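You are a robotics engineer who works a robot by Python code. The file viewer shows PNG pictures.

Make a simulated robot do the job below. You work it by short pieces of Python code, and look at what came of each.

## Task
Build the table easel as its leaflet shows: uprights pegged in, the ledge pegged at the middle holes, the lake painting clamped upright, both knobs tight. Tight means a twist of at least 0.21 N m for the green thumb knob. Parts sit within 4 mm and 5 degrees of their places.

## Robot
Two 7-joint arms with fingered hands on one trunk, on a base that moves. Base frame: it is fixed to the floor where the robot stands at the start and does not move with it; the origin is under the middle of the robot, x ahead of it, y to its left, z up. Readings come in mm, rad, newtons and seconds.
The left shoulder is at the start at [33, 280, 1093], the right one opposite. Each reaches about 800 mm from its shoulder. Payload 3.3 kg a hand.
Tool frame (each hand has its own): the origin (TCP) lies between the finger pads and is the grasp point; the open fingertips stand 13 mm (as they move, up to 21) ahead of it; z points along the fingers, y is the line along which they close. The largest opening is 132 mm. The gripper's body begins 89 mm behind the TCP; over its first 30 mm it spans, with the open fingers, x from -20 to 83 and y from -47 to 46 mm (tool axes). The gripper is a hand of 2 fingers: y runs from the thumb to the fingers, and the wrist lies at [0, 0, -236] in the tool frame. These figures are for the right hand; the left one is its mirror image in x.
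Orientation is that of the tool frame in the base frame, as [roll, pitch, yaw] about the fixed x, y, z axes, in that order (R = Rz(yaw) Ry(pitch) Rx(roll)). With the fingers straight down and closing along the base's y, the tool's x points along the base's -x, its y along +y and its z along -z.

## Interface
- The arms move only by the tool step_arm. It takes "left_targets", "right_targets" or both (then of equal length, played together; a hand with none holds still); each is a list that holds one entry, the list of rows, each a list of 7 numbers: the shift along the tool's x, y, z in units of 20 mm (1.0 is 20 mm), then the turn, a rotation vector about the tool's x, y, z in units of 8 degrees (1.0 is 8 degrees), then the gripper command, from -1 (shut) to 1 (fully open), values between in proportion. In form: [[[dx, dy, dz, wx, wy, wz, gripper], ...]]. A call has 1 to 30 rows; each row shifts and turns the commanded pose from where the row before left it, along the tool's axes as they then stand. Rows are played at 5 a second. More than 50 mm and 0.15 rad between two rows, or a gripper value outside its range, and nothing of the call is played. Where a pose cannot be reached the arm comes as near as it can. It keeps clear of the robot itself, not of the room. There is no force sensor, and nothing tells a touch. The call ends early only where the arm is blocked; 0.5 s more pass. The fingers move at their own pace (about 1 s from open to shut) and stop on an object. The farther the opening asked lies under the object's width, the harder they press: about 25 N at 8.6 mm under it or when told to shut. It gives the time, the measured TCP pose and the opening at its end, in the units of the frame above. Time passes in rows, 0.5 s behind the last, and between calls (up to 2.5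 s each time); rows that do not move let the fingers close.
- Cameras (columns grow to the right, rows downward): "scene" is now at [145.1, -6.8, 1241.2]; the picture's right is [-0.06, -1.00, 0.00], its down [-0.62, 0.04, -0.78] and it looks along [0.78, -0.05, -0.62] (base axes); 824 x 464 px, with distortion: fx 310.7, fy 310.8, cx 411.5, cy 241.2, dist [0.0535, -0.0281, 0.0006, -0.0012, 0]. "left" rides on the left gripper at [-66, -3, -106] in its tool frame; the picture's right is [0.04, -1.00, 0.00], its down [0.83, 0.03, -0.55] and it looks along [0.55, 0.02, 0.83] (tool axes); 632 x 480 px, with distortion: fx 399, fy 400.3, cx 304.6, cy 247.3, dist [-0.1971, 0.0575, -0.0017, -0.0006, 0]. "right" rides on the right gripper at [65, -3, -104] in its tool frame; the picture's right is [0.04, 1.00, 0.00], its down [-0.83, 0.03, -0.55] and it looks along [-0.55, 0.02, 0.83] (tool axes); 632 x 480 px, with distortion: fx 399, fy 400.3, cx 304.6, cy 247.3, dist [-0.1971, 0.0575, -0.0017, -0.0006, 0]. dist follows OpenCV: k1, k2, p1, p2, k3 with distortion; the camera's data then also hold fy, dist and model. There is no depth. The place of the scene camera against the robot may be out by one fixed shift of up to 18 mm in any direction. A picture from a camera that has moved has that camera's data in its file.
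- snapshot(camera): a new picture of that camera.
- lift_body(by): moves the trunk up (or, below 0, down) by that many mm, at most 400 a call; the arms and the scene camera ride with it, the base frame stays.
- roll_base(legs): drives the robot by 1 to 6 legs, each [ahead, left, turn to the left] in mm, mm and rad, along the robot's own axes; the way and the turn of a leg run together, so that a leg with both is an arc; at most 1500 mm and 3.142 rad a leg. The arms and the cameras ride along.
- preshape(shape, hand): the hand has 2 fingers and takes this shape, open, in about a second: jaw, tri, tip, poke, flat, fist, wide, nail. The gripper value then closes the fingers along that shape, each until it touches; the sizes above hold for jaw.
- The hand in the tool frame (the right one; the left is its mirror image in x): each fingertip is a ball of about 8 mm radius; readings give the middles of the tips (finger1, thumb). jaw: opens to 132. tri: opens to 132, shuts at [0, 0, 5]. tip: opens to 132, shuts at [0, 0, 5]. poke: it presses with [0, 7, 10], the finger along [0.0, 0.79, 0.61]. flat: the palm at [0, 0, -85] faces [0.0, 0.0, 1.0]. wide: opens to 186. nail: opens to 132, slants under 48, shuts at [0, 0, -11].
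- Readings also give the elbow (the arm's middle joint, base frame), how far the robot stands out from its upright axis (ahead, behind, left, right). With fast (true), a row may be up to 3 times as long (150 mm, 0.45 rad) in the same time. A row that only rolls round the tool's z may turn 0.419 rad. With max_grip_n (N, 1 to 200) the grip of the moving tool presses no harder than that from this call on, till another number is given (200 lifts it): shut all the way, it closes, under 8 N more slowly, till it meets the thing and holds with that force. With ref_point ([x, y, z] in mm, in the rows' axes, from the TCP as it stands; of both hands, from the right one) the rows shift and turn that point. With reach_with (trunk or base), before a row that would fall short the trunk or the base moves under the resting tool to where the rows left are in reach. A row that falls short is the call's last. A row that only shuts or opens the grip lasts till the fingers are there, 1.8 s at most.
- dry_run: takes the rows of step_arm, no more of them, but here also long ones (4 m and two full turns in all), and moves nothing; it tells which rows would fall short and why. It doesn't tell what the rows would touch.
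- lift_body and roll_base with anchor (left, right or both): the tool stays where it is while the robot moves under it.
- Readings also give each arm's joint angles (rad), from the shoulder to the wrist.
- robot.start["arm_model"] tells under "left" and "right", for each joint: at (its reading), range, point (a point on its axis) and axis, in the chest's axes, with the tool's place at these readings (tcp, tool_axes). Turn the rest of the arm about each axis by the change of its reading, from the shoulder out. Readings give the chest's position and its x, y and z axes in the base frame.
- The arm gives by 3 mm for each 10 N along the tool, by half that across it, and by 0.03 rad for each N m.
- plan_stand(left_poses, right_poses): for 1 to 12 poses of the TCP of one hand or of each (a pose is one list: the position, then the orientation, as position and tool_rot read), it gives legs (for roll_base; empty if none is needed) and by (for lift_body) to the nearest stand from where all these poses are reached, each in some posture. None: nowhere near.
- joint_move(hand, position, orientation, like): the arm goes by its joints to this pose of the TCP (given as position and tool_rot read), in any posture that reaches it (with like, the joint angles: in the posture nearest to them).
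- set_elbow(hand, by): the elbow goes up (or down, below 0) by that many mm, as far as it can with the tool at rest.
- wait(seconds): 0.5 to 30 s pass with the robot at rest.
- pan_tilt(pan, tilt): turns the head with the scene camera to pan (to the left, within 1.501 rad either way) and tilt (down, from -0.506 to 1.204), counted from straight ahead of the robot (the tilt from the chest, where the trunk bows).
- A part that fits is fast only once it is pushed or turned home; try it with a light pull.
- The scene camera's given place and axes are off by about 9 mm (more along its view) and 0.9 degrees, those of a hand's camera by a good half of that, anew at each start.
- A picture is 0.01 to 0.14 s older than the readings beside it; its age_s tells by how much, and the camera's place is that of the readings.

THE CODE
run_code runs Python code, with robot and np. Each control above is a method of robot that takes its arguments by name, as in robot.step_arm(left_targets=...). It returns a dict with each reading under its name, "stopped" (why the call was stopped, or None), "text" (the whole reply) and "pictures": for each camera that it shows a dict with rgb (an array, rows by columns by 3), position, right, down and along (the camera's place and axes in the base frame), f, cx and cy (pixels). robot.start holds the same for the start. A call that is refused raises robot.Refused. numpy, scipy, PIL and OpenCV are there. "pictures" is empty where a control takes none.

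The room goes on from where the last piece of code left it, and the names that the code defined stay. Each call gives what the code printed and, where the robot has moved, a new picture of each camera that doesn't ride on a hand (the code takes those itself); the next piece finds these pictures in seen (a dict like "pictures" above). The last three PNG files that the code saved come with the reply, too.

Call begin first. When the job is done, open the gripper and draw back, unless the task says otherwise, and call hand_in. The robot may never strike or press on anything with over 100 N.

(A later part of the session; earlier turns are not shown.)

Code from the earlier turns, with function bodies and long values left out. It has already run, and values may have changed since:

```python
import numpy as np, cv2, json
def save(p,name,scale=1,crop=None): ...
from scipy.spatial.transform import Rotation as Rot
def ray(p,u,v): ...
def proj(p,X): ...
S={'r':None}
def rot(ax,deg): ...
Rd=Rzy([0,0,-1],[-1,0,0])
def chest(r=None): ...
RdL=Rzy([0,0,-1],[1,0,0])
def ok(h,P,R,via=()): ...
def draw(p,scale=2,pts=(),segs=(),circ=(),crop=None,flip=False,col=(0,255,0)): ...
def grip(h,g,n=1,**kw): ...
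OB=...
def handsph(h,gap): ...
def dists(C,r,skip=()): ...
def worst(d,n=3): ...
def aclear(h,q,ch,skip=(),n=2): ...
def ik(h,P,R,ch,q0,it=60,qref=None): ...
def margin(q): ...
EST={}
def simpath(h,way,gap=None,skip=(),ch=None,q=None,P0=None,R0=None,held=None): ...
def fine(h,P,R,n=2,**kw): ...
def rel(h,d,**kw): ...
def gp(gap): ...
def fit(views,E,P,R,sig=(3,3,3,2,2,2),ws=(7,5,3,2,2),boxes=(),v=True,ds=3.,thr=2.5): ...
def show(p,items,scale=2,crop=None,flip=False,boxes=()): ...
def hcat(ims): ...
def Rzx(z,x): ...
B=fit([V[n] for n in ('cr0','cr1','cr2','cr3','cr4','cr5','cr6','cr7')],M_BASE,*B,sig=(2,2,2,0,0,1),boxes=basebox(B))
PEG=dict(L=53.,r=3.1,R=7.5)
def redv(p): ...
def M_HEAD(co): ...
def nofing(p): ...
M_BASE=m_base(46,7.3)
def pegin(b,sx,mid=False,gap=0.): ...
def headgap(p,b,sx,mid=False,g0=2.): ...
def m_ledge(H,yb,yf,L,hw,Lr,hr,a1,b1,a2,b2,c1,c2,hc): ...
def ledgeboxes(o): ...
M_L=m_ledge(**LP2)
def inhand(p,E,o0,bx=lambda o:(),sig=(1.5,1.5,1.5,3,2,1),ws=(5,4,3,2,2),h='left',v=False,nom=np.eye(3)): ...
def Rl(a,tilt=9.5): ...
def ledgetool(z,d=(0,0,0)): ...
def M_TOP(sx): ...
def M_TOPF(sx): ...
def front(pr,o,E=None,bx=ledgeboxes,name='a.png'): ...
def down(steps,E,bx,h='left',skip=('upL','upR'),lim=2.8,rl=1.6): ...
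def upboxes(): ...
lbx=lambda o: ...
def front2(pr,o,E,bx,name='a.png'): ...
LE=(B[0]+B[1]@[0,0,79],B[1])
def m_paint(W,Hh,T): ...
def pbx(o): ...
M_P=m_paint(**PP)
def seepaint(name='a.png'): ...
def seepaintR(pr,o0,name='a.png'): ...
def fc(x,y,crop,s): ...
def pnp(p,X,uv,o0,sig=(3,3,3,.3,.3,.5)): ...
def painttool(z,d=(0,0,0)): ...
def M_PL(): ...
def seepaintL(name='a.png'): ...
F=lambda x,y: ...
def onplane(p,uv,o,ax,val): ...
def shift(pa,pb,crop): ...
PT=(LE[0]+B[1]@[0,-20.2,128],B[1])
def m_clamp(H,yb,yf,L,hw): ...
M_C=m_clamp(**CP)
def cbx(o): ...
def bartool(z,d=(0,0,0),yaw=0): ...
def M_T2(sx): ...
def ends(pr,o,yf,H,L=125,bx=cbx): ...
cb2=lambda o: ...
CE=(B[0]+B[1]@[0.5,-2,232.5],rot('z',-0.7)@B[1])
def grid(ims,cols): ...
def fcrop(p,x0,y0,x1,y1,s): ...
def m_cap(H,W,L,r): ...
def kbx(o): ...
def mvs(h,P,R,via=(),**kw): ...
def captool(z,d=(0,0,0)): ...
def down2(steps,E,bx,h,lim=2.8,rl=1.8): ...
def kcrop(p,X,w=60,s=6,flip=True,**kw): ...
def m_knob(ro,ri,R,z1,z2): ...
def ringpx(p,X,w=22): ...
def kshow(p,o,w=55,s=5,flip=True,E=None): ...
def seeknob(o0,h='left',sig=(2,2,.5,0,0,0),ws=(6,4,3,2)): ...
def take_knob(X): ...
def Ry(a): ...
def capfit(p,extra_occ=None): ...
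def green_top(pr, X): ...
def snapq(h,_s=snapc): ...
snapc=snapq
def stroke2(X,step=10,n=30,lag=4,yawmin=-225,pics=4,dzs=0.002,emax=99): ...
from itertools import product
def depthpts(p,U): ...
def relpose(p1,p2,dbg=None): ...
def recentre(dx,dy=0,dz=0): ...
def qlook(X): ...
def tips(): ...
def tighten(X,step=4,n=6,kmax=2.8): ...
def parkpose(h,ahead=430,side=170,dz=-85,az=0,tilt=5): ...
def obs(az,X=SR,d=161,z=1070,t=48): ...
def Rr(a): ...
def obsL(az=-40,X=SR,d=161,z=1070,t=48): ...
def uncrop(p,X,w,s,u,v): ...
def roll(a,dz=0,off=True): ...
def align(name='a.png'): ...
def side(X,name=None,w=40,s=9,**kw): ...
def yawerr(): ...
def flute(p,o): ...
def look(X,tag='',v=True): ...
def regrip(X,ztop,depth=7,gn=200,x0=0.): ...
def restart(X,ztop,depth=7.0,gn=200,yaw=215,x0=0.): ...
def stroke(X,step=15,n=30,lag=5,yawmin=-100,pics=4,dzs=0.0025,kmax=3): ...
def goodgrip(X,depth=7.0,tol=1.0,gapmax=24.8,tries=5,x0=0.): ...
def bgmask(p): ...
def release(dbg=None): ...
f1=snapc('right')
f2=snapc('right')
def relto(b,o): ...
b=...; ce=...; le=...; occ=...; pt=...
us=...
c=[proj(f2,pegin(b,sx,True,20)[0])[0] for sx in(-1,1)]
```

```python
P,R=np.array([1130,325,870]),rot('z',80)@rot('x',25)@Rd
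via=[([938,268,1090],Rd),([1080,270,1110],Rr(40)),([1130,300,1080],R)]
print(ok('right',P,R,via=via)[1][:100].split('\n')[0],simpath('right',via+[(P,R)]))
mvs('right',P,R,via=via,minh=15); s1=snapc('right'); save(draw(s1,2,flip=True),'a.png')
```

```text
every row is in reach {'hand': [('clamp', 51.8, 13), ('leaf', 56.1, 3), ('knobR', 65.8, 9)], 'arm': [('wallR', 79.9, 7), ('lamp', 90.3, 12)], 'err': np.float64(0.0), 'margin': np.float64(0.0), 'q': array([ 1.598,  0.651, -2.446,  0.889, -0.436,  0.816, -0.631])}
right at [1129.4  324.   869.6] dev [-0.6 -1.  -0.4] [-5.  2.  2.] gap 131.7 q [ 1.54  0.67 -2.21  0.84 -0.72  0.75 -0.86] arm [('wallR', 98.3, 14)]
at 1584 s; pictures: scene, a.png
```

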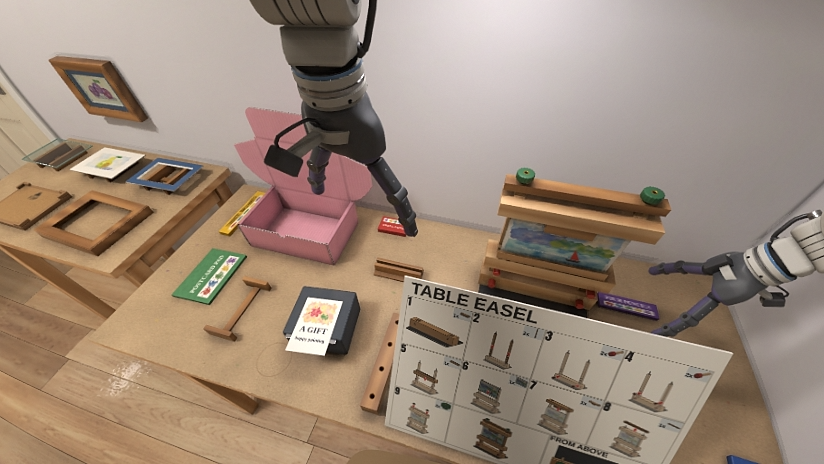

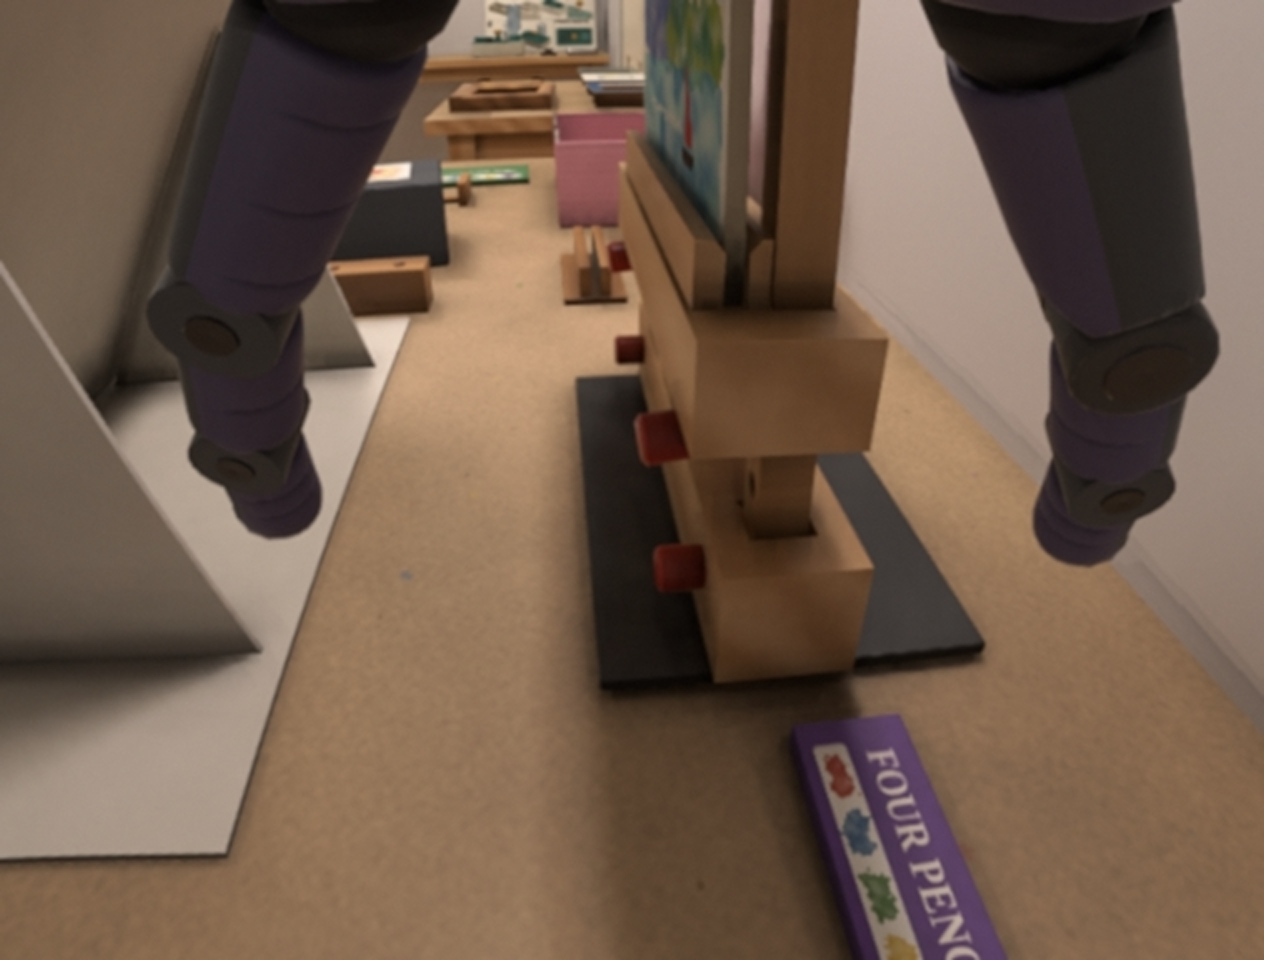

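```python
occ=lbx(LE)+cbx(CE)+pbx(PT)
bs=fit([s1],M_BASE,*b,sig=(2,3,2,.5,.5,1),ws=(7,5,3,2,2),boxes=occ)
T=lambda o,bb:(bb[0]+bb[1]@B[1].T@(o[0]-B[0]),bb[1]@B[1].T@o[1])
ls=fit([s1],M_L,*T(LE,bs),sig=(1,3,4,3,1,1),ws=(7,5,3,2,2),boxes=occ); print(relto(bs,ls))
u=proj(s1,[1032,345,830])[0]
save(hcat([show(s1,[(M_BASE,*bs),(M_L,*ls)],4,flip=True,crop=(u[0]-130,u[1]-130,u[0]+50,u[1]+110),boxes=occ),draw(s1,10,flip=True,crop=(u[0]-70,u[1]-45,u[0]+30,u[1]+45))]),'a.png')
for P,R in (([1100,320,815],rot('z',70)@rot('x',45)@Rd),([1100,320,815],rot('z',60)@rot('x',50)@Rd),([1095,330,810],rot('z',75)@rot('x',40)@Rd)):
    print(P,ok('right',P,R)[1][:100].split('\n')[0],simpath('right',[(P,R)]))
```

```text
fit P [937.27 378.31 790.07] d [-0.3   0.16 -1.92] rot [-0.54  0.06 -0.03] n 449 med 0.17 sd [0.25 0.08 0.19 0.08 0.07 0.04]
fit P [939.01 376.05 870.5 ] d [ 1.52 -2.08  1.43] rot [-3.7   1.75  0.56] n 281 med 0.35 sd [0.59 0.19 0.41 0.19 0.17 0.09]
(array([ 1.6, -2. , 80.4]), array([-3.7,  1.7,  0.5]))
[1100, 320, 815] every row is in reach {'hand': [('pencils', 53.2, 9), ('base', 54.0, 9), ('ledge', 56.2, 9)], 'arm': [('wallR', 71.0, 14), ('leaf', 97.7, 11)], 'err': np.float64(0.0), 'margin': np.float64(0.41), 'q': array([ 1.137,  0.74 , -1.865,  0.712, -0.367,  0.837, -0.757])}
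[1100, 320, 815] every row is in reach {'hand': [('pencils', 53.5, 9), ('table', 64.5, 0), ('base', 65.2, 9)], 'arm': [('wallR', 58.5, 7), ('leaf', 103.7, 12)], 'err': np.float64(0.0), 'margin': np.float64(0.42), 'q': array([ 1.01 ,  0.877, -1.699,  0.941, -0.229,  0.645, -0.632])}
[1095, 330, 810] every row is in reach {'hand': [('base', 41.9, 9), ('pencils', 47.9, 9), ('ledge', 49.8, 9)], 'arm': [('leaf', 74.9, 10), ('wallR', 86.3, 14)], 'err': np.float64(0.0), 'margin': np.float64(0.16), 'q': array([ 1.18 ,  0.569, -2.029,  0.464, -0.388,  0.974, -0.763])}
at 1584 s; pictures: scene, a.png
```

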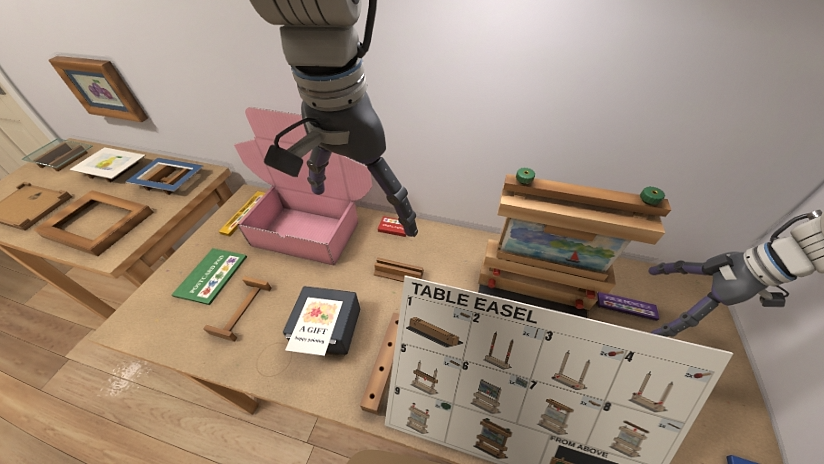

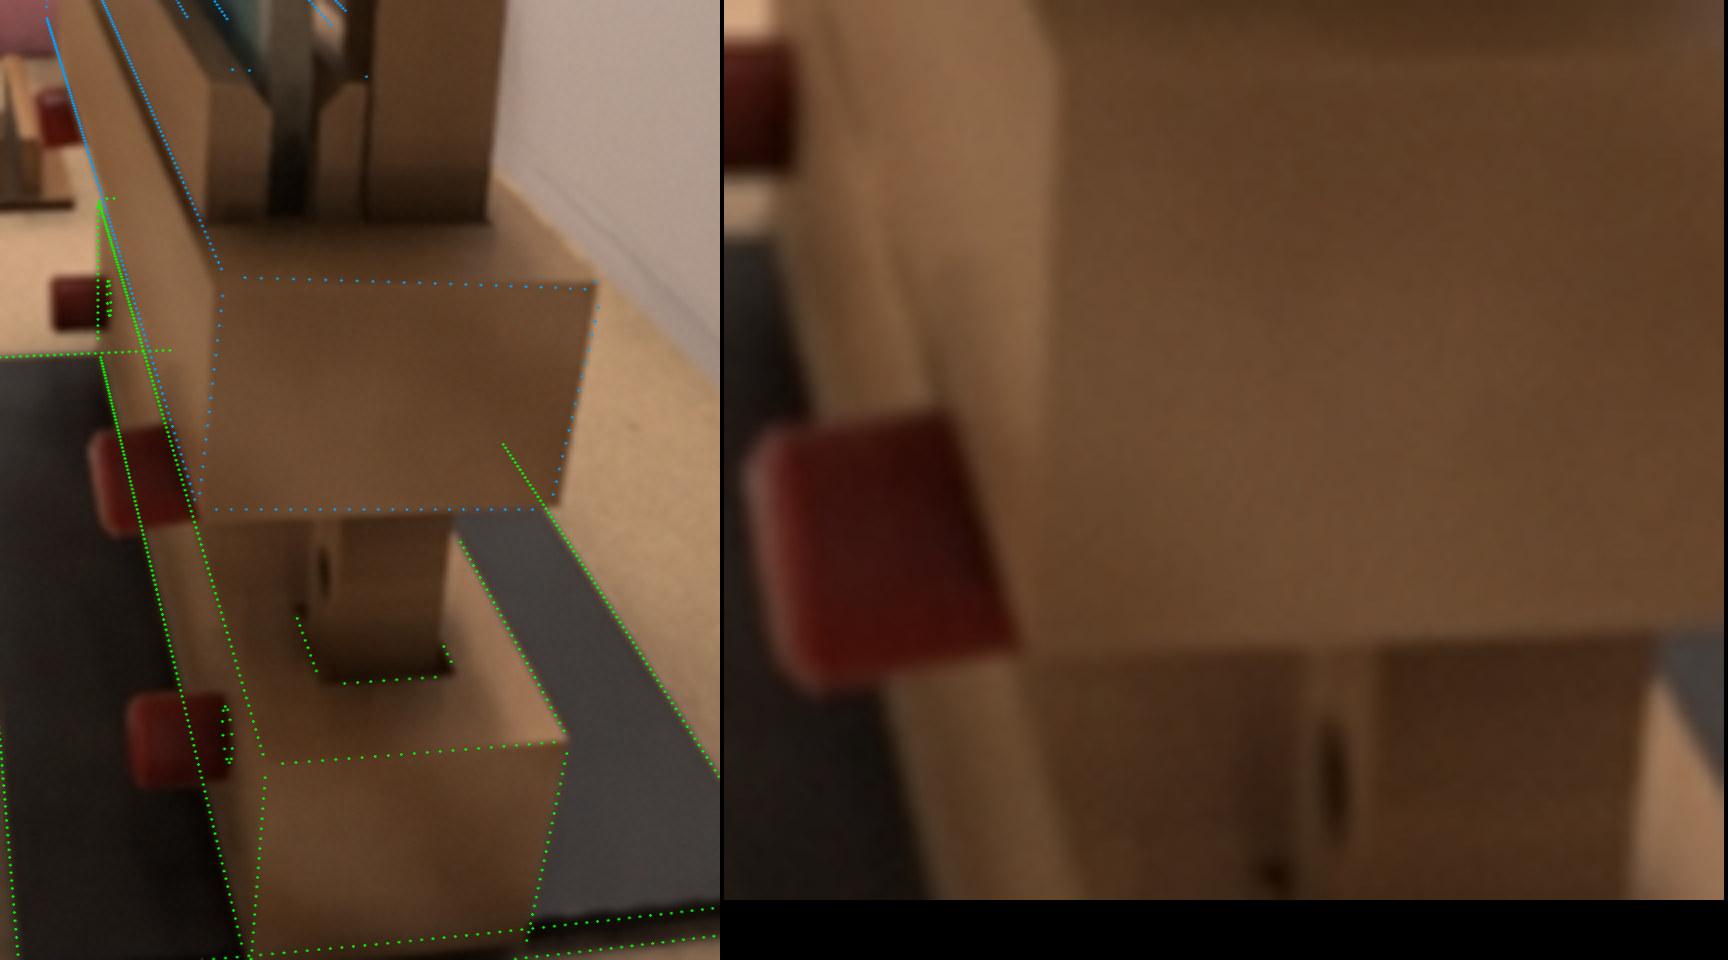

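```python
P,R=np.array([1095,330,808]),rot('z',74)@rot('x',46)@Rd
print(simpath('right',[(P,R)])); mvs('right',P,R,minh=15,step=12,astep=4); s2=snapc('right'); print(s2['position'])
u=proj(s2,[1032,360,830])[0]
save(draw(s2,2,flip=True),'a.png'); save(draw(s2,7,flip=True,crop=(u[0]-130,u[1]-65,u[0]+80,u[1]+65)),'b.png')
```

```text
{'hand': [('base', 42.3, 9), ('pencils', 46.2, 9), ('ledge', 50.8, 9)], 'arm': [('leaf', 54.4, 9), ('wallR', 69.6, 14)], 'err': np.float64(0.0), 'margin': np.float64(-0.09), 'q': array([ 1.05 ,  0.496, -2.022,  0.208, -0.125,  1.176, -0.595])}
right at [1095.   331.8  808.5] dev [0.  1.8 0.5] [ 5. -2. -2.] gap 131.7 q [ 1.1   0.57 -1.95  0.37 -0.3   1.08 -0.75] arm [('wallR', 68.9, 14)]
[1223.504  294.137  839.264]
at 1587 s; pictures: scene, a.png, b.png
```

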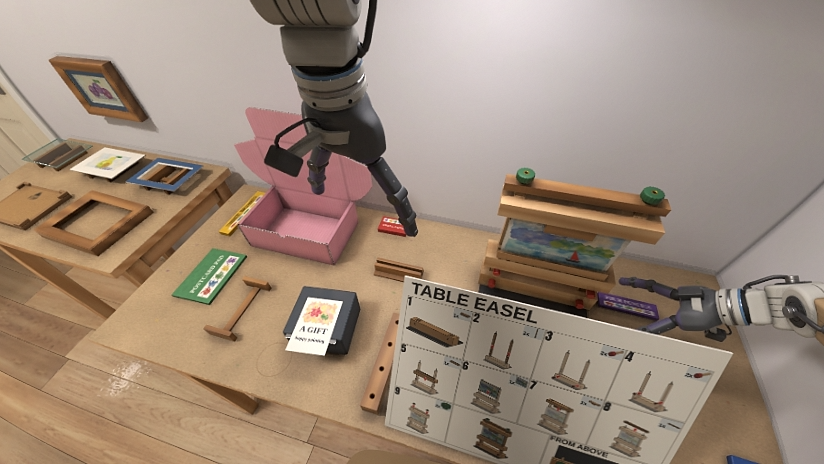

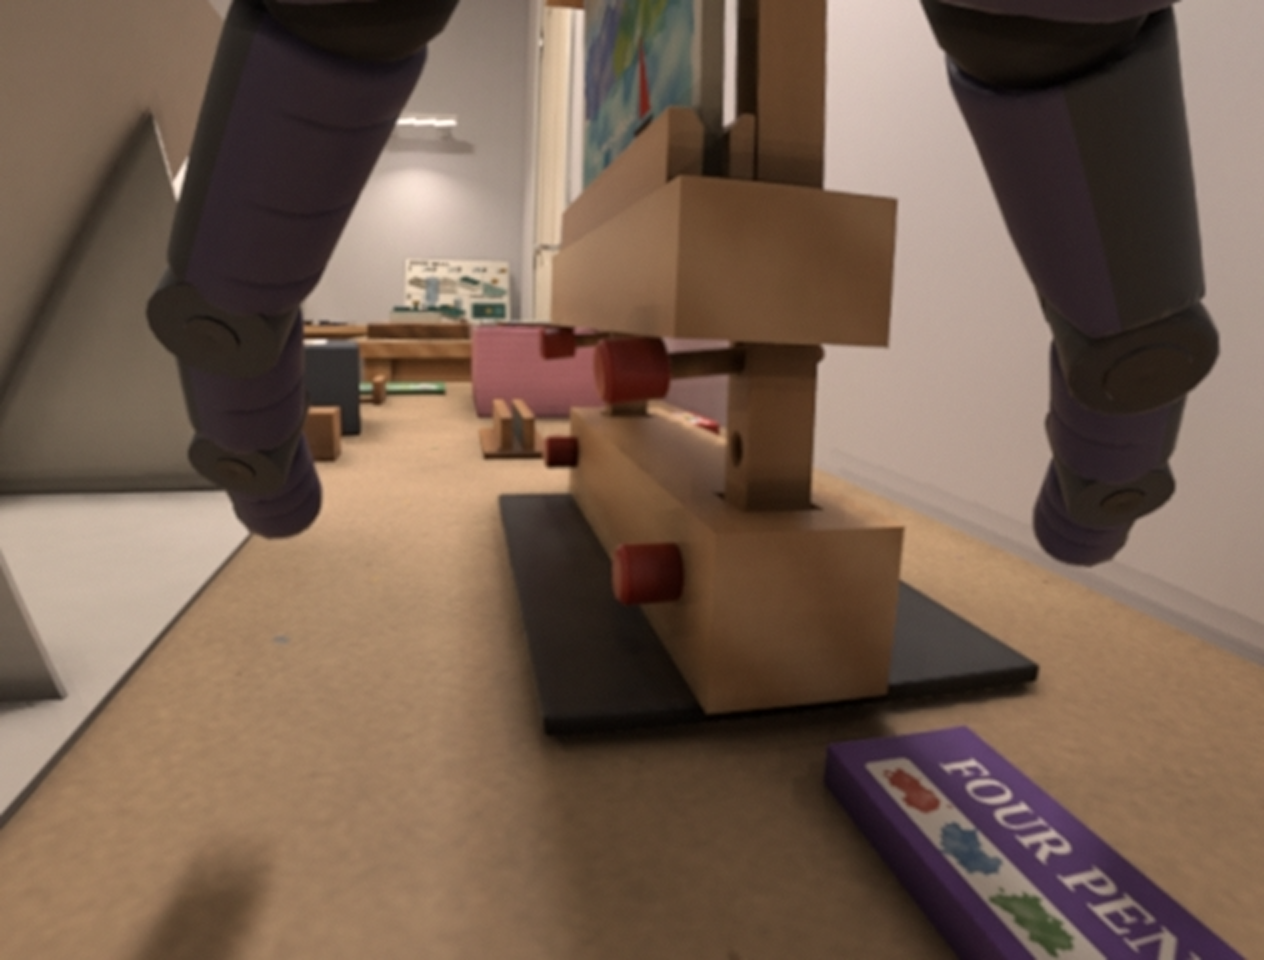

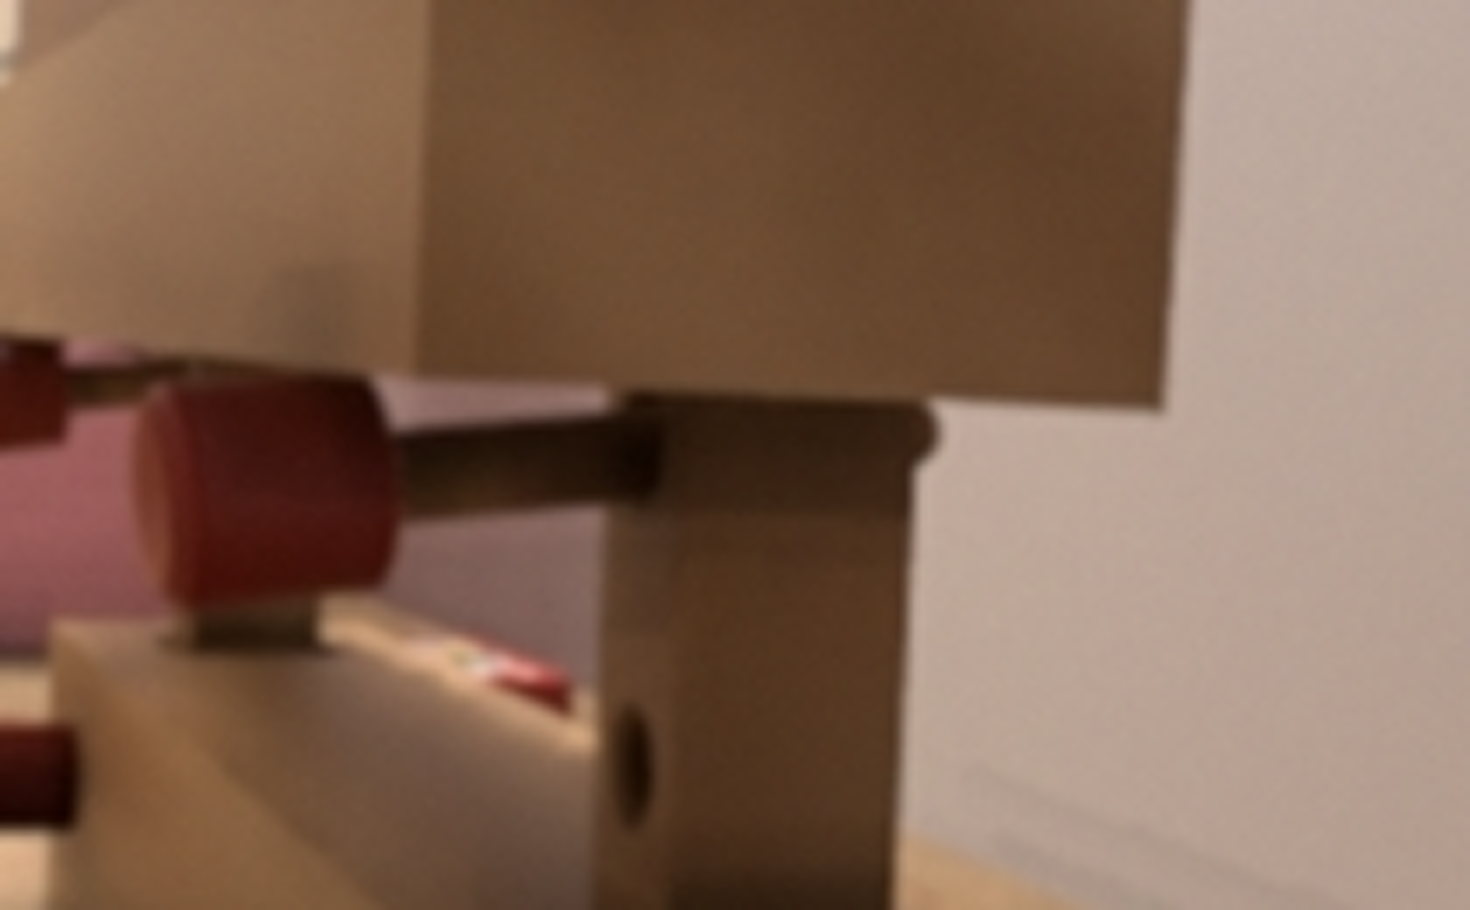

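```python
print(handsph('right',60).round(1))
bs=fit([s2],M_BASE,*b,sig=(2,3,2,.5,.5,1),ws=(7,5,3,2,2),boxes=occ)
u=proj(s2,[1032,360,830])[0]; x0,y0,x1,y1=int(u[0]-130),int(u[1]-65),int(u[0]+80),int(u[1]+65)
def uc(a,c,s=7): return x0+((x1-x0)*s-1-a+.5)/s-.5, y0+((y1-y0)*s-1-c+.5)/s-.5
def onx(p,uv,x,bb):
    o,d=ray(p,*uv); o=bb[1].T@(o-bb[0]); d=bb[1].T@d; return (o+d*(x-o[0])/d[0]).round(1)
for n,a,c,x in (('face centre',165,497,95),('head top front',175,385,95),('head bottom front',190,603,95),('head top rear',360,378,95),('hole',635,450,95),('tip',938,432,95),('ledge fb',415,372,125),('ledge rb',1163,410,125),('lower hole',633,765,95)):
    print(n,onx(s2,uc(a,c),x,bs))
```

```text
[[   0.    38.     5.     8.3]
 [   0.    43.1    0.3    9. ]
 [   0.    48.3   -4.3    9.8]
 [   0.    53.4   -9.    10.5]
 [   0.    55.3  -21.5   11. ]
 [   0.    57.2  -34.    11.5]
 [   0.    59.   -46.6   12. ]
 [   0.    49.4  -60.4   11.8]
 [   0.    39.7  -74.2   11.7]
 [   0.   -38.     5.     8.3]
 [   0.   -40.5   -1.3    9. ]
 [   0.   -42.9   -7.7    9.8]
 [   0.   -45.4  -14.    10.5]
 [   0.   -49.9  -24.9   11. ]
 [   0.   -54.5  -35.7   11.5]
 [   0.   -59.   -46.6   12. ]
 [   0.   -49.4  -60.4   11.8]
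 [   0.   -39.7  -74.2   11.7]
 [   0.   -26.  -110.    23. ]
 [   0.   -15.6 -132.    28. ]
 [   0.     0.  -110.    23. ]
 [   0.     0.  -132.    28. ]
 [   0.    26.  -110.    23. ]
 [   0.    15.6 -132.    28. ]
 [ -33.     0.  -108.    11. ]
 [ -33.     0.  -120.    11. ]
 [ -33.     0.  -130.    11. ]
 [  45.     0.  -126.    10. ]
 [  55.     0.  -145.     6. ]
 [  71.   -10.  -124.    18. ]
 [  71.    10.  -124.    18. ]
 [   0.     0.  -160.    35. ]
 [   0.     0.  -185.    40. ]
 [   0.     0.  -210.    46. ]]
fit P [936.63 378.92 792.79] d [-0.94  0.76  0.8 ] rot [-0.06 -0.02  0.09] n 510 med 0.45 sd [0.23 0.09 0.09 0.06 0.05 0.05]
face centre [ 95.  -44.8  33.8]
head top front [ 95.  -44.2  41.6]
head bottom front [ 95.  -42.9  26.3]
head top rear [ 95.  -30.9  42.3]
hole [ 95.  -10.1  37.4]
tip [95.  14.  39.2]
ledge fb [125.  -34.9  43.5]
ledge rb [125.   15.9  42.4]
lower hole [95.  -9.4 14.2]
at 1587 s; pictures: none, as the robot has not moved
```

```python
B2=(np.array([937.0,378.5,792.1]),rot('z',-1.2))
def setob(bb):
    W=lambda c:bb[0]+bb[1]@np.array(c,float)
    OB['ledge']=(W([0,-9.3,61]),bb[1],np.array([125,25.5,17.5])); OB['base']=(W([0,0,-24]),bb[1],np.array([125,24,24.]))
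    OB['rail']=(W([0,-21.5,89]),bb[1],np.array([104,11.5,10.])); OB['pegBR']=(W([95,-32.5,-18]),bb[1],np.array([8,9,8.])); OB['pegBL']=(W([-95,-32.5,-18]),bb[1],np.array([8,9,8.]))
    OB['pegMR']=(W([95,-5,37]),bb[1],np.array([8,42,8.])); OB['pegML']=(W([-95,-5,37]),bb[1],np.array([8,42,8.]))
print(OB['base'],OB['foot']); setob(B2)
def pushR(h,az,t,ro): return rot('z',az)@rot('x',t)@(Rd if h=='right' else RdL)@rot('z',ro)
def pushsearch(h,sx,ch,q0s,azs,top=12):
    out=[]; tipF=B2[0]+B2[1]@[sx*95,-33,34.5]; pg='pegMR' if sx>0 else 'pegML'
    for az in azs:
      for t in (40,50,60,70,80):
        for ro in (-45,-30,-15,0,15,30,45):
          for gap in (20,40,60,80,100):
            R=pushR(h,az,t,ro); hs=handsph(h,gap); i=0 if (R@hs[0,:3])[1]<(R@hs[9,:3])[1] else 9
            P=tipF-R@hs[i,:3]; C=hs[:,:3]@R.T+P; own=np.zeros(len(hs),bool); own[i+1:i+4]=True; oth=~own; oth[i]=False
            c1=worst(dists(C[own],hs[own,3],(pg,)),1)[0]; c2=worst(dists(C[oth],hs[oth,3]),1)[0]
            c3=worst(dists(C[oth]-[0,32,0],hs[oth,3]),1)[0]
            if c1[1]<1.0 or c2[1]<7 or c3[1]<7: continue
            for q0 in q0s:
                q,e=ik(h,P,R,ch,np.array(q0,float),it=40); a=aclear(h,q,ch,n=1)[0]
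                if e<1 and margin(q)>.1 and a[1]>25: out.append((round(min(c1[1]*3,min(c2[1],c3[1]),a[1]/3,margin(q)*60),1),az,t,ro,gap,i,c1[:2],c2[:2],c3[:2],a[:2],round(margin(q),2),q.round(2))); break
    out.sort(key=lambda o:-o[0])
    for o in out[:top]: print(o)
    return out
import time; t0=time.time()
res=pushsearch('right',1,chest(),[S['r']['right_joint angles']],(40,50,60,70,80)); print(time.time()-t0)
```

```text
(array([937.5 , 377.  , 764.85]), array([[1., 0., 0.],
       [0., 1., 0.],
       [0., 0., 1.]]), array([125.5 ,  25.  ,  26.65])) (array([938. , 386. , 741.1]), array([[1., 0., 0.],
       [0., 1., 0.],
       [0., 0., 1.]]), array([121. ,  71. ,   2.9]))
4.823878049850464
at 1587 s; pictures: none, as the robot has not moved
```

```python
def pushgeo(h,sx,azs,ts=(40,50,60,70,80),ros=(-60,-45,-30,-15,0,15,30,45,60),gaps=(0,20,40,60,80,100),z=34.,top=15):
    out=[]; tipF=B2[0]+B2[1]@[sx*95,-33,z]; pg='pegMR' if sx>0 else 'pegML'
    for az,t,ro,gap in product(azs,ts,ros,gaps):
        R=pushR(h,az,t,ro); hs=handsph(h,gap); i=0 if (R@hs[0,:3])[1]<(R@hs[9,:3])[1] else 9
        P=tipF-R@hs[i,:3]; C=hs[:,:3]@R.T+P; own=np.zeros(len(hs),bool); own[i+1:i+4]=True; oth=~own; oth[i]=False
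        c1=worst(dists(C[own],hs[own,3],(pg,)),1)[0]; c2=worst(dists(C[oth],hs[oth,3]),1)[0]; c3=worst(dists(C[oth]-[0,32,0],hs[oth,3]),1)[0]
        out.append((round(min(c1[1]*4,c2[1],c3[1]),1),az,t,ro,gap,i,c1,c2,c3,P,R))
    out.sort(key=lambda o:-o[0]); return out
res=pushgeo('right',1,(30,40,50,60,70,80))
n=0
for o in res[:150]:
    q,e=ik('right',o[-2],o[-1],chest(),np.array(S['r']['right_joint angles']),it=40); a=aclear('right',q,chest(),n=1)[0]
    if n<12 or (e<1 and a[1]>10 and n<45): print(o[:-2],round(e),a,round(margin(q),2)); n+=1
```

```text
(6.7, 30, 80, -15, 40, 0, ('ledge', 2.4, 0), ('ledge', 6.7, 5), ('ledge', 7.3, 5)) 0 ('leaf', 21.8, 13) 0.76
(6.7, 30, 80, -15, 60, 0, ('ledge', 2.1, 0), ('pegMR', 6.7, 0), ('ledge', 23.4, 5)) 0 ('leaf', 29.7, 13) 0.73
(6.6, 30, 70, -30, 60, 0, ('ledge', 2.4, 0), ('pegMR', 6.6, 0), ('ledge', 11.9, 5)) 0 ('leaf', 23.8, 13) 0.98
(6.4, 30, 80, -30, 60, 0, ('ledge', 3.2, 0), ('pegMR', 6.4, 0), ('ledge', 15.3, 5)) 0 ('leaf', 26.5, 13) 0.79
(6.2, 40, 80, -15, 60, 0, ('ledge', 2.2, 0), ('pegMR', 6.2, 0), ('ledge', 15.4, 5)) 0 ('leaf', 54.4, 11) 0.5
(6.1, 30, 60, -30, 60, 0, ('ledge', 1.6, 0), ('pegMR', 6.1, 0), ('leaf', 6.7, 29)) 0 ('leaf', 13.7, 14) 1.09
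(5.7, 30, 80, -45, 60, 0, ('ledge', 4.0, 0), ('ledge', 5.7, 5), ('ledge', 6.2, 5)) 0 ('leaf', 21.7, 13) 0.84
(5.6, 30, 70, -15, 60, 0, ('ledge', 1.4, 0), ('pegMR', 6.3, 0), ('leaf', 21.5, 29)) 0 ('leaf', 27.7, 13) 0.94
(5.6, 40, 70, -15, 60, 0, ('ledge', 1.4, 0), ('pegMR', 5.9, 0), ('ledge', 13.2, 5)) 0 ('leaf', 57.2, 13) 0.75
(5.6, 40, 80, -30, 60, 0, ('ledge', 3.2, 0), ('pegMR', 5.6, 0), ('ledge', 7.5, 5)) 0 ('leaf', 53.2, 12) 0.58
(5.4, 30, 70, -15, 40, 0, ('ledge', 1.7, 0), ('ledge', 5.4, 5), ('ledge', 6.1, 5)) 0 ('leaf', 20.1, 13) 0.97
(5.1, 50, 80, -15, 60, 0, ('ledge', 2.2, 0), ('pegMR', 5.1, 0), ('ledge', 5.7, 5)) 3 ('leaf', 39.8, 10) -0.01
(5.0, 30, 80, -15, 80, 0, ('ledge', 1.7, 0), ('pegMR', 5.0, 0), ('table', 33.6, 26)) 0 ('leaf', 37.6, 13) 0.71
(4.9, 30, 80, -60, 60, 0, ('ledge', 4.7, 0), ('pegMR', 4.9, 0), ('leaf', 8.4, 29)) 0 ('leaf', 15.8, 13) 0.83
(4.8, 30, 80, -30, 80, 0, ('ledge', 2.6, 0), ('pegMR', 4.8, 0), ('ledge', 29.3, 5)) 0 ('leaf', 33.3, 13) 0.78
(4.8, 40, 80, 0, 40, 0, ('ledge', 1.2, 0), ('ledge', 7.1, 5), ('ledge', 7.6, 5)) 0 ('leaf', 50.2, 12) 0.5
(4.7, 30, 70, -30, 80, 0, ('ledge', 1.9, 0), ('pegMR', 4.7, 0), ('leaf', 22.3, 29)) 0 ('leaf', 30.2, 13) 0.97
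(4.4, 30, 70, -45, 80, 0, ('ledge', 2.6, 0), ('pegMR', 4.4, 0), ('leaf', 12.4, 29)) 0 ('leaf', 20.9, 14) 1.02
(4.4, 30, 80, 0, 40, 0, ('ledge', 1.1, 0), ('pegMR', 7.3, 0), ('ledge', 12.6, 5)) 0 ('leaf', 22.9, 13) 0.73
(4.1, 30, 80, -45, 80, 0, ('ledge', 3.4, 0), ('pegMR', 4.1, 0), ('leaf', 22.2, 29)) 0 ('leaf', 27.2, 13) 0.85
(4.0, 30, 60, -45, 80, 0, ('ledge', 1.8, 0), ('pegMR', 4.0, 0), ('leaf', 4.3, 29)) 0 ('leaf', 11.2, 14) 1.07
(4.0, 40, 80, -15, 80, 0, ('ledge', 1.8, 0), ('pegMR', 4.0, 0), ('ledge', 29.3, 5)) 0 ('leaf', 56.9, 11) 0.45
(4.0, 40, 80, 0, 60, 0, ('ledge', 1.0, 0), ('pegMR', 6.0, 0), ('ledge', 21.1, 5)) 0 ('leaf', 51.9, 11) 0.42
(3.9, 30, 60, -30, 80, 0, ('ledge', 1.1, 0), ('pegMR', 3.9, 0), ('leaf', 13.6, 29)) 0 ('leaf', 20.8, 14) 1.07
(3.6, 30, 60, -15, 40, 0, ('ledge', 0.9, 0), ('ledge', 4.2, 5), ('leaf', 3.9, 29)) 0 ('leaf', 11.0, 14) 1.09
(3.6, 30, 70, -15, 80, 0, ('ledge', 0.9, 0), ('pegMR', 4.5, 0), ('leaf', 30.0, 29)) 0 ('leaf', 35.2, 13) 0.91
(3.6, 30, 80, 0, 60, 0, ('ledge', 0.9, 0), ('pegMR', 6.3, 0), ('table', 21.6, 25)) 0 ('leaf', 30.7, 12) 0.69
(3.6, 40, 70, -30, 80, 0, ('ledge', 1.9, 0), ('pegMR', 3.6, 0), ('ledge', 14.1, 5)) 0 ('leaf', 58.1, 13) 0.78
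(3.6, 40, 80, -30, 80, 0, ('ledge', 2.6, 0), ('pegMR', 3.6, 0), ('ledge', 19.6, 5)) 0 ('leaf', 58.2, 12) 0.56
(3.5, 40, 70, -15, 80, 0, ('ledge', 1.0, 0), ('pegMR', 3.5, 0), ('ledge', 26.5, 5)) 0 ('leaf', 63.6, 12) 0.71
(3.5, 60, 70, -45, 100, 0, ('ledge', 1.5, 0), ('pegMR', 3.5, 0), ('upR', 7.5, 5)) 0 ('leaf', 47.1, 10) 0.08
(3.3, 40, 70, -45, 80, 0, ('ledge', 2.5, 0), ('pegMR', 3.3, 0), ('ledge', 12.0, 5)) 0 ('leaf', 50.5, 13) 0.85
(3.3, 40, 70, -30, 60, 0, ('ledge', 2.5, 0), ('ledge', 3.3, 5), ('ledge', 3.3, 5)) 0 ('leaf', 52.5, 13) 0.8
(3.2, 30, 80, -15, 100, 0, ('ledge', 1.3, 0), ('pegMR', 3.2, 0), ('pegMR', 35.2, 0)) 0 ('leaf', 44.3, 12) 0.68
(3.1, 30, 80, -60, 80, 0, ('ledge', 3.9, 0), ('pegMR', 3.1, 0), ('leaf', 10.5, 29)) 0 ('leaf', 19.5, 13) 0.85
(3.1, 50, 70, -45, 80, 0, ('ledge', 2.4, 0), ('pegMR', 3.1, 0), ('upR', 6.8, 5)) 0 ('leaf', 69.5, 11) 0.61
(3.1, 50, 70, -15, 60, 0, ('ledge', 1.4, 0), ('pegMR', 4.7, 0), ('ledge', 3.1, 5)) 0 ('leaf', 67.3, 11) 0.45
(3.0, 30, 80, -30, 100, 0, ('ledge', 2.1, 0), ('pegMR', 3.0, 0), ('pegMR', 35.0, 0)) 0 ('leaf', 40.2, 13) 0.77
(3.0, 40, 80, -45, 80, 0, ('ledge', 3.3, 0), ('pegMR', 3.0, 0), ('ledge', 18.1, 5)) 0 ('leaf', 55.9, 12) 0.65
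(3.0, 50, 80, -30, 80, 0, ('ledge', 2.6, 0), ('pegMR', 3.0, 0), ('ledge', 8.2, 5)) 0 ('leaf', 47.1, 10) 0.08
(2.9, 40, 60, -45, 80, 0, ('ledge', 1.7, 0), ('pegMR', 2.9, 0), ('ledge', 6.0, 5)) 0 ('leaf', 38.9, 13) 0.95
(2.8, 30, 80, 0, 80, 0, ('ledge', 0.7, 0), ('pegMR', 4.7, 0), ('table', 21.6, 25)) 0 ('leaf', 37.2, 12) 0.64
(2.8, 40, 60, -30, 80, 0, ('ledge', 1.1, 0), ('pegMR', 2.8, 0), ('ledge', 9.1, 5)) 0 ('leaf', 47.4, 13) 0.89
(2.8, 40, 60, -15, 60, 0, ('ledge', 0.7, 0), ('pegMR', 5.0, 0), ('ledge', 11.1, 5)) 0 ('leaf', 47.7, 13) 0.88
(2.8, 40, 80, -60, 60, 0, ('ledge', 4.6, 0), ('upR', 2.8, 5), ('rail', 4.4, 5)) 0 ('leaf', 47.0, 13) 0.71
at 1587 s; pictures: none, as the robot has not moved
```

```python
RP=pushR('right',40,72,-18); GAP=68; tipo=handsph('right',GAP)[0,:3]
Wb=lambda c,bb=B2:bb[0]+bb[1]@np.array(c,float)
print('tip offset',RP@tipo)
P0=Wb([95,-70,33])-RP@tipo
grip('right',gp(GAP),n=2); print(S['r']['right_fingertips'],S['r']['right_finger_gap'])
via=[([1115,315,825],pushR('right',65,52,-5)),(P0+[25,-12,5],RP)]
print(P0,ok('right',P0,RP,via=via)[1][:100].split('\n')[0],simpath('right',via+[(P0,RP)]))
print(simpath('right',[(P0+[0,37,1],RP)],P0=P0,R0=RP,skip=('pegMR',),q=simpath('right',via+[(P0,RP)])['q']))
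```

```text
tip offset [-31.078 -25.105 -13.889]
[[0.0, 42.6, 4.6], [-0.1, -42.7, 4.7]] 68.6
[1061.591  331.631  838.989] every row is in reach {'hand': [('pegMR', 15.0, 0), ('ledge', 16.8, 9), ('upR', 36.6, 9)], 'arm': [('wallR', 33.4, 7), ('leaf', 55.1, 14)], 'err': np.float64(0.0), 'margin': np.float64(0.19), 'q': array([ 0.504,  0.879, -1.223,  1.198,  0.237,  0.38 , -0.869])}
{'hand': [('ledge', 1.3, 0), ('upR', 10.5, 0), ('base', 26.8, 0)], 'arm': [('leaf', 56.4, 13), ('wallR', 58.8, 7)], 'err': np.float64(0.0), 'margin': np.float64(0.71), 'q': array([ 0.604,  0.783, -1.228,  1.006,  0.165,  0.458, -0.856])}
at 1589 s; pictures: scene
```

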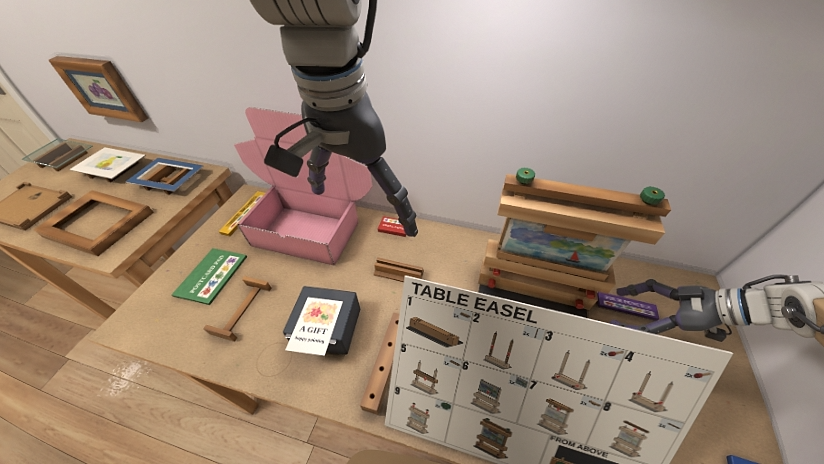

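```python
mvs('right',[1100,322,822],pushR('right',64,54,-5),step=12,astep=4,minh=8)
mvs('right',[1085,325,832],pushR('right',52,63,-11),step=12,astep=4,minh=8,mina=25)
mvs('right',P0+[8,-2,1],RP,step=12,astep=4,minh=8,mina=25)
fine('right',P0,RP,n=1,step=6,minh=6)
p=snapc('right'); save(draw(p,2,flip=True),'a.png')
```

```text
right at [1100.6  320.6  821.3] dev [ 0.6 -1.4 -0.7] [-3. -3.  2.] gap 68.9 q [ 0.98  0.84 -1.61  0.81 -0.31  0.8  -0.85] arm [('wallR', 52.6, 12)]
right at [1085.   324.3  832. ] dev [ 0.  -0.7  0. ] [-2. -1.  1.] gap 68.9 q [ 0.69  0.94 -1.29  1.08 -0.11  0.58 -0.85] arm [('wallR', 42.3, 7)]
right at [1069.9  328.5  840. ] dev [ 0.3 -1.2  0. ] [3. 1. 3.] gap 68.9 q [ 0.46  0.9  -1.16  1.22  0.21  0.4  -0.9 ] arm [('wallR', 45.5, 7)]
right at [1060.3  331.3  839.3] dev [-1.3 -0.3  0.3] [1. 5. 2.] gap 68.9 q [ 0.47  0.89 -1.16  1.23  0.2   0.38 -0.9 ] arm [('wallR', 49.2, 7)]
at 1594 s; pictures: scene, a.png
```

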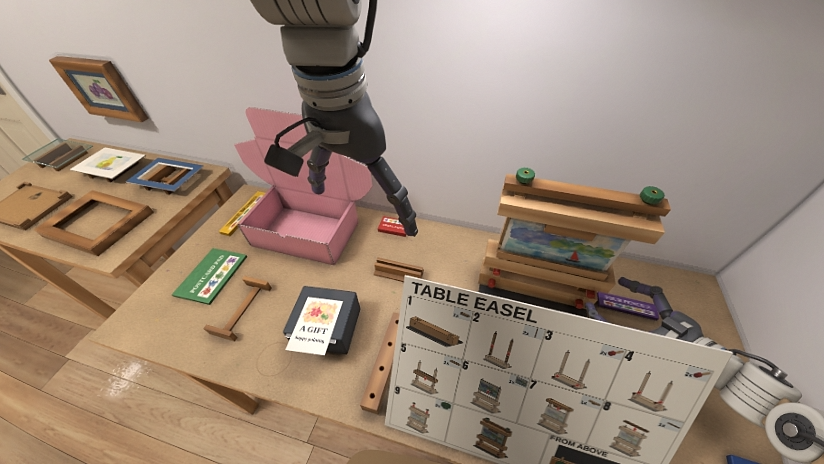

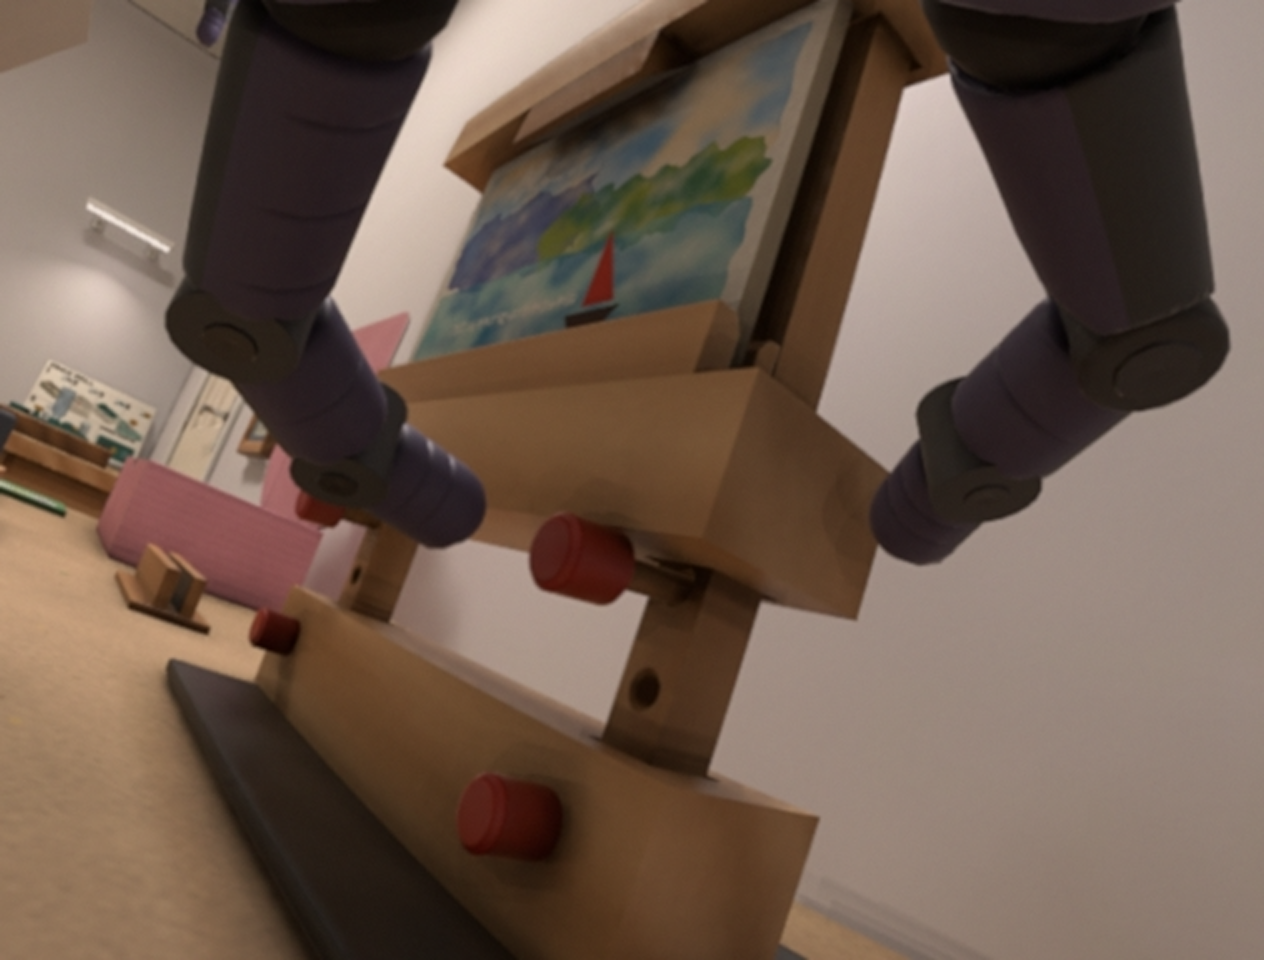

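```python
def pegstate(h,sx,g0,name='a.png',droop=None,bb=None):
    p=snapc(h); P,R=p['poses'][h]
    bb=fit([p],M_BASE,*(bb or B2),sig=(3,3,2,.4,.4,.8),ws=(7,5,3,2,2),boxes=lbx(LE),v=False)
    tips=np.array(S['r'][h+'_fingertips']); t=tips@R.T+P; t=t[t[:,1].argmin()]; tb=bb[1].T@(t-bb[0])
    a=np.radians(5.5 if droop is None else droop); u0=(bb[0]+bb[1]@[sx*95,-9-PEG['H']-g0,37.6-np.sin(a)*(g0+8)],bb[1]@rot('x',np.degrees(a))@Rzx([0,1,0],[1,0,0]))
    u=fit([redv(p)],M_HEAD,*u0,sig=(1,5,2,2,0,2),ws=(8,5,3,2),v=False); c=bb[1].T@(u[0]-bb[0]); ax=bb[1].T@u[1][:,2]
    face=c-PEG['H']*ax
    print('base',bb[0].round(1),'tip',tb.round(1),'face',face.round(1),'gap %.1f'%(-9-PEG['H']-c[1]),'axis',ax.round(2),'cmd',EST[h][0].round(1),'meas',P.round(1))
    uv=proj(p,bb[0]+bb[1]@[sx*95,-30,25])[0]
    im=show(p,[(M_BASE,*bb),(M_HEAD,*u)],4,flip=True,crop=(uv[0]-95,uv[1]-105,uv[0]+105,uv[1]+75),boxes=lbx(LE))
    if name: save(im,name)
    return p,bb,tb,face,im
p,bb,tb,face,im=pegstate('right',1,20)
```

```text
base [933.6 380.5 790.8] tip [ 96.  -72.6  33.2] face [ 95.7 -46.8  34.3] gap 22.0 axis [-0.01  1.    0.08] cmd [1061.2  331.5  839.1] meas [1059.6  332.   838. ]
at 1594 s; pictures: a.png
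```

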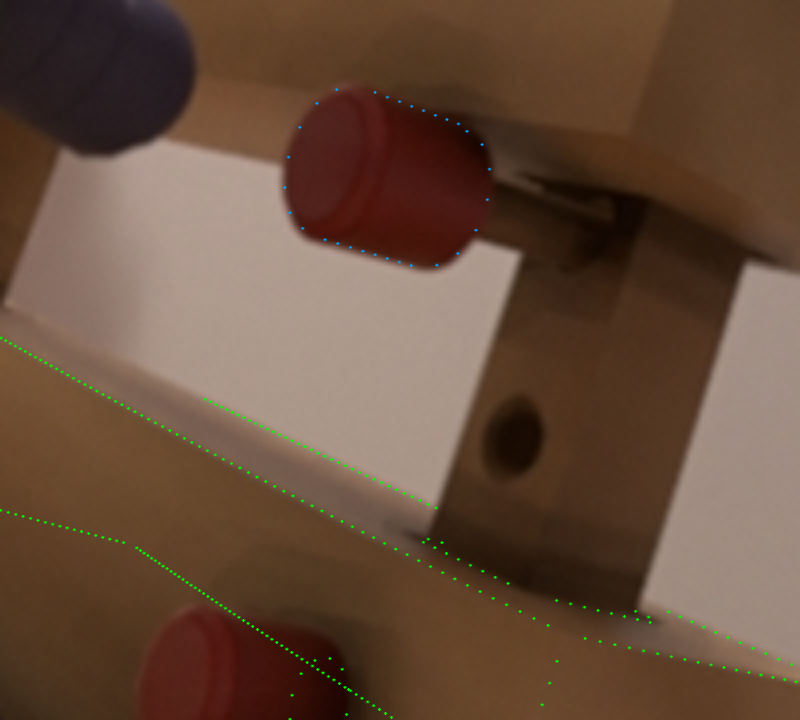

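```python
ims=[]
def adv(h,d): rel(h,B2[1]@np.array(d,float),filt=False,chk=False,v=False,step=2.5)
for d,g in (([.5,12,.3],21),([0,5,.2],20),([0,4,.3],16)):
    adv('right',d); p,bb,tb,face,im=pegstate('right',1,g,None); ims.append(cv2.resize(im,None,fx=.75,fy=.75))
save(hcat(ims),'a.png')
```

```text
base [935.4 380.9 790.4] tip [ 97.4 -59.   33.3] face [ 95.4 -46.1  34.2] gap 21.3 axis [-0.    1.    0.09] cmd [1062.   343.5  839.4] meas [1062.9  346.   837.8]
base [935.  379.9 791.5] tip [ 96.6 -55.4  33.3] face [ 95.5 -45.5  35.2] gap 20.7 axis [-0.01  1.    0.08] cmd [1062.1  348.5  839.6] meas [1063.   349.   838.4]
base [934.7 380.9 791.2] tip [ 96.4 -53.   33.2] face [ 95.5 -45.4  35.4] gap 20.6 axis [-0.01  1.    0.07] cmd [1062.1  352.5  839.9] meas [1062.1  352.6  839. ]
at 1598 s; pictures: scene, a.png
```

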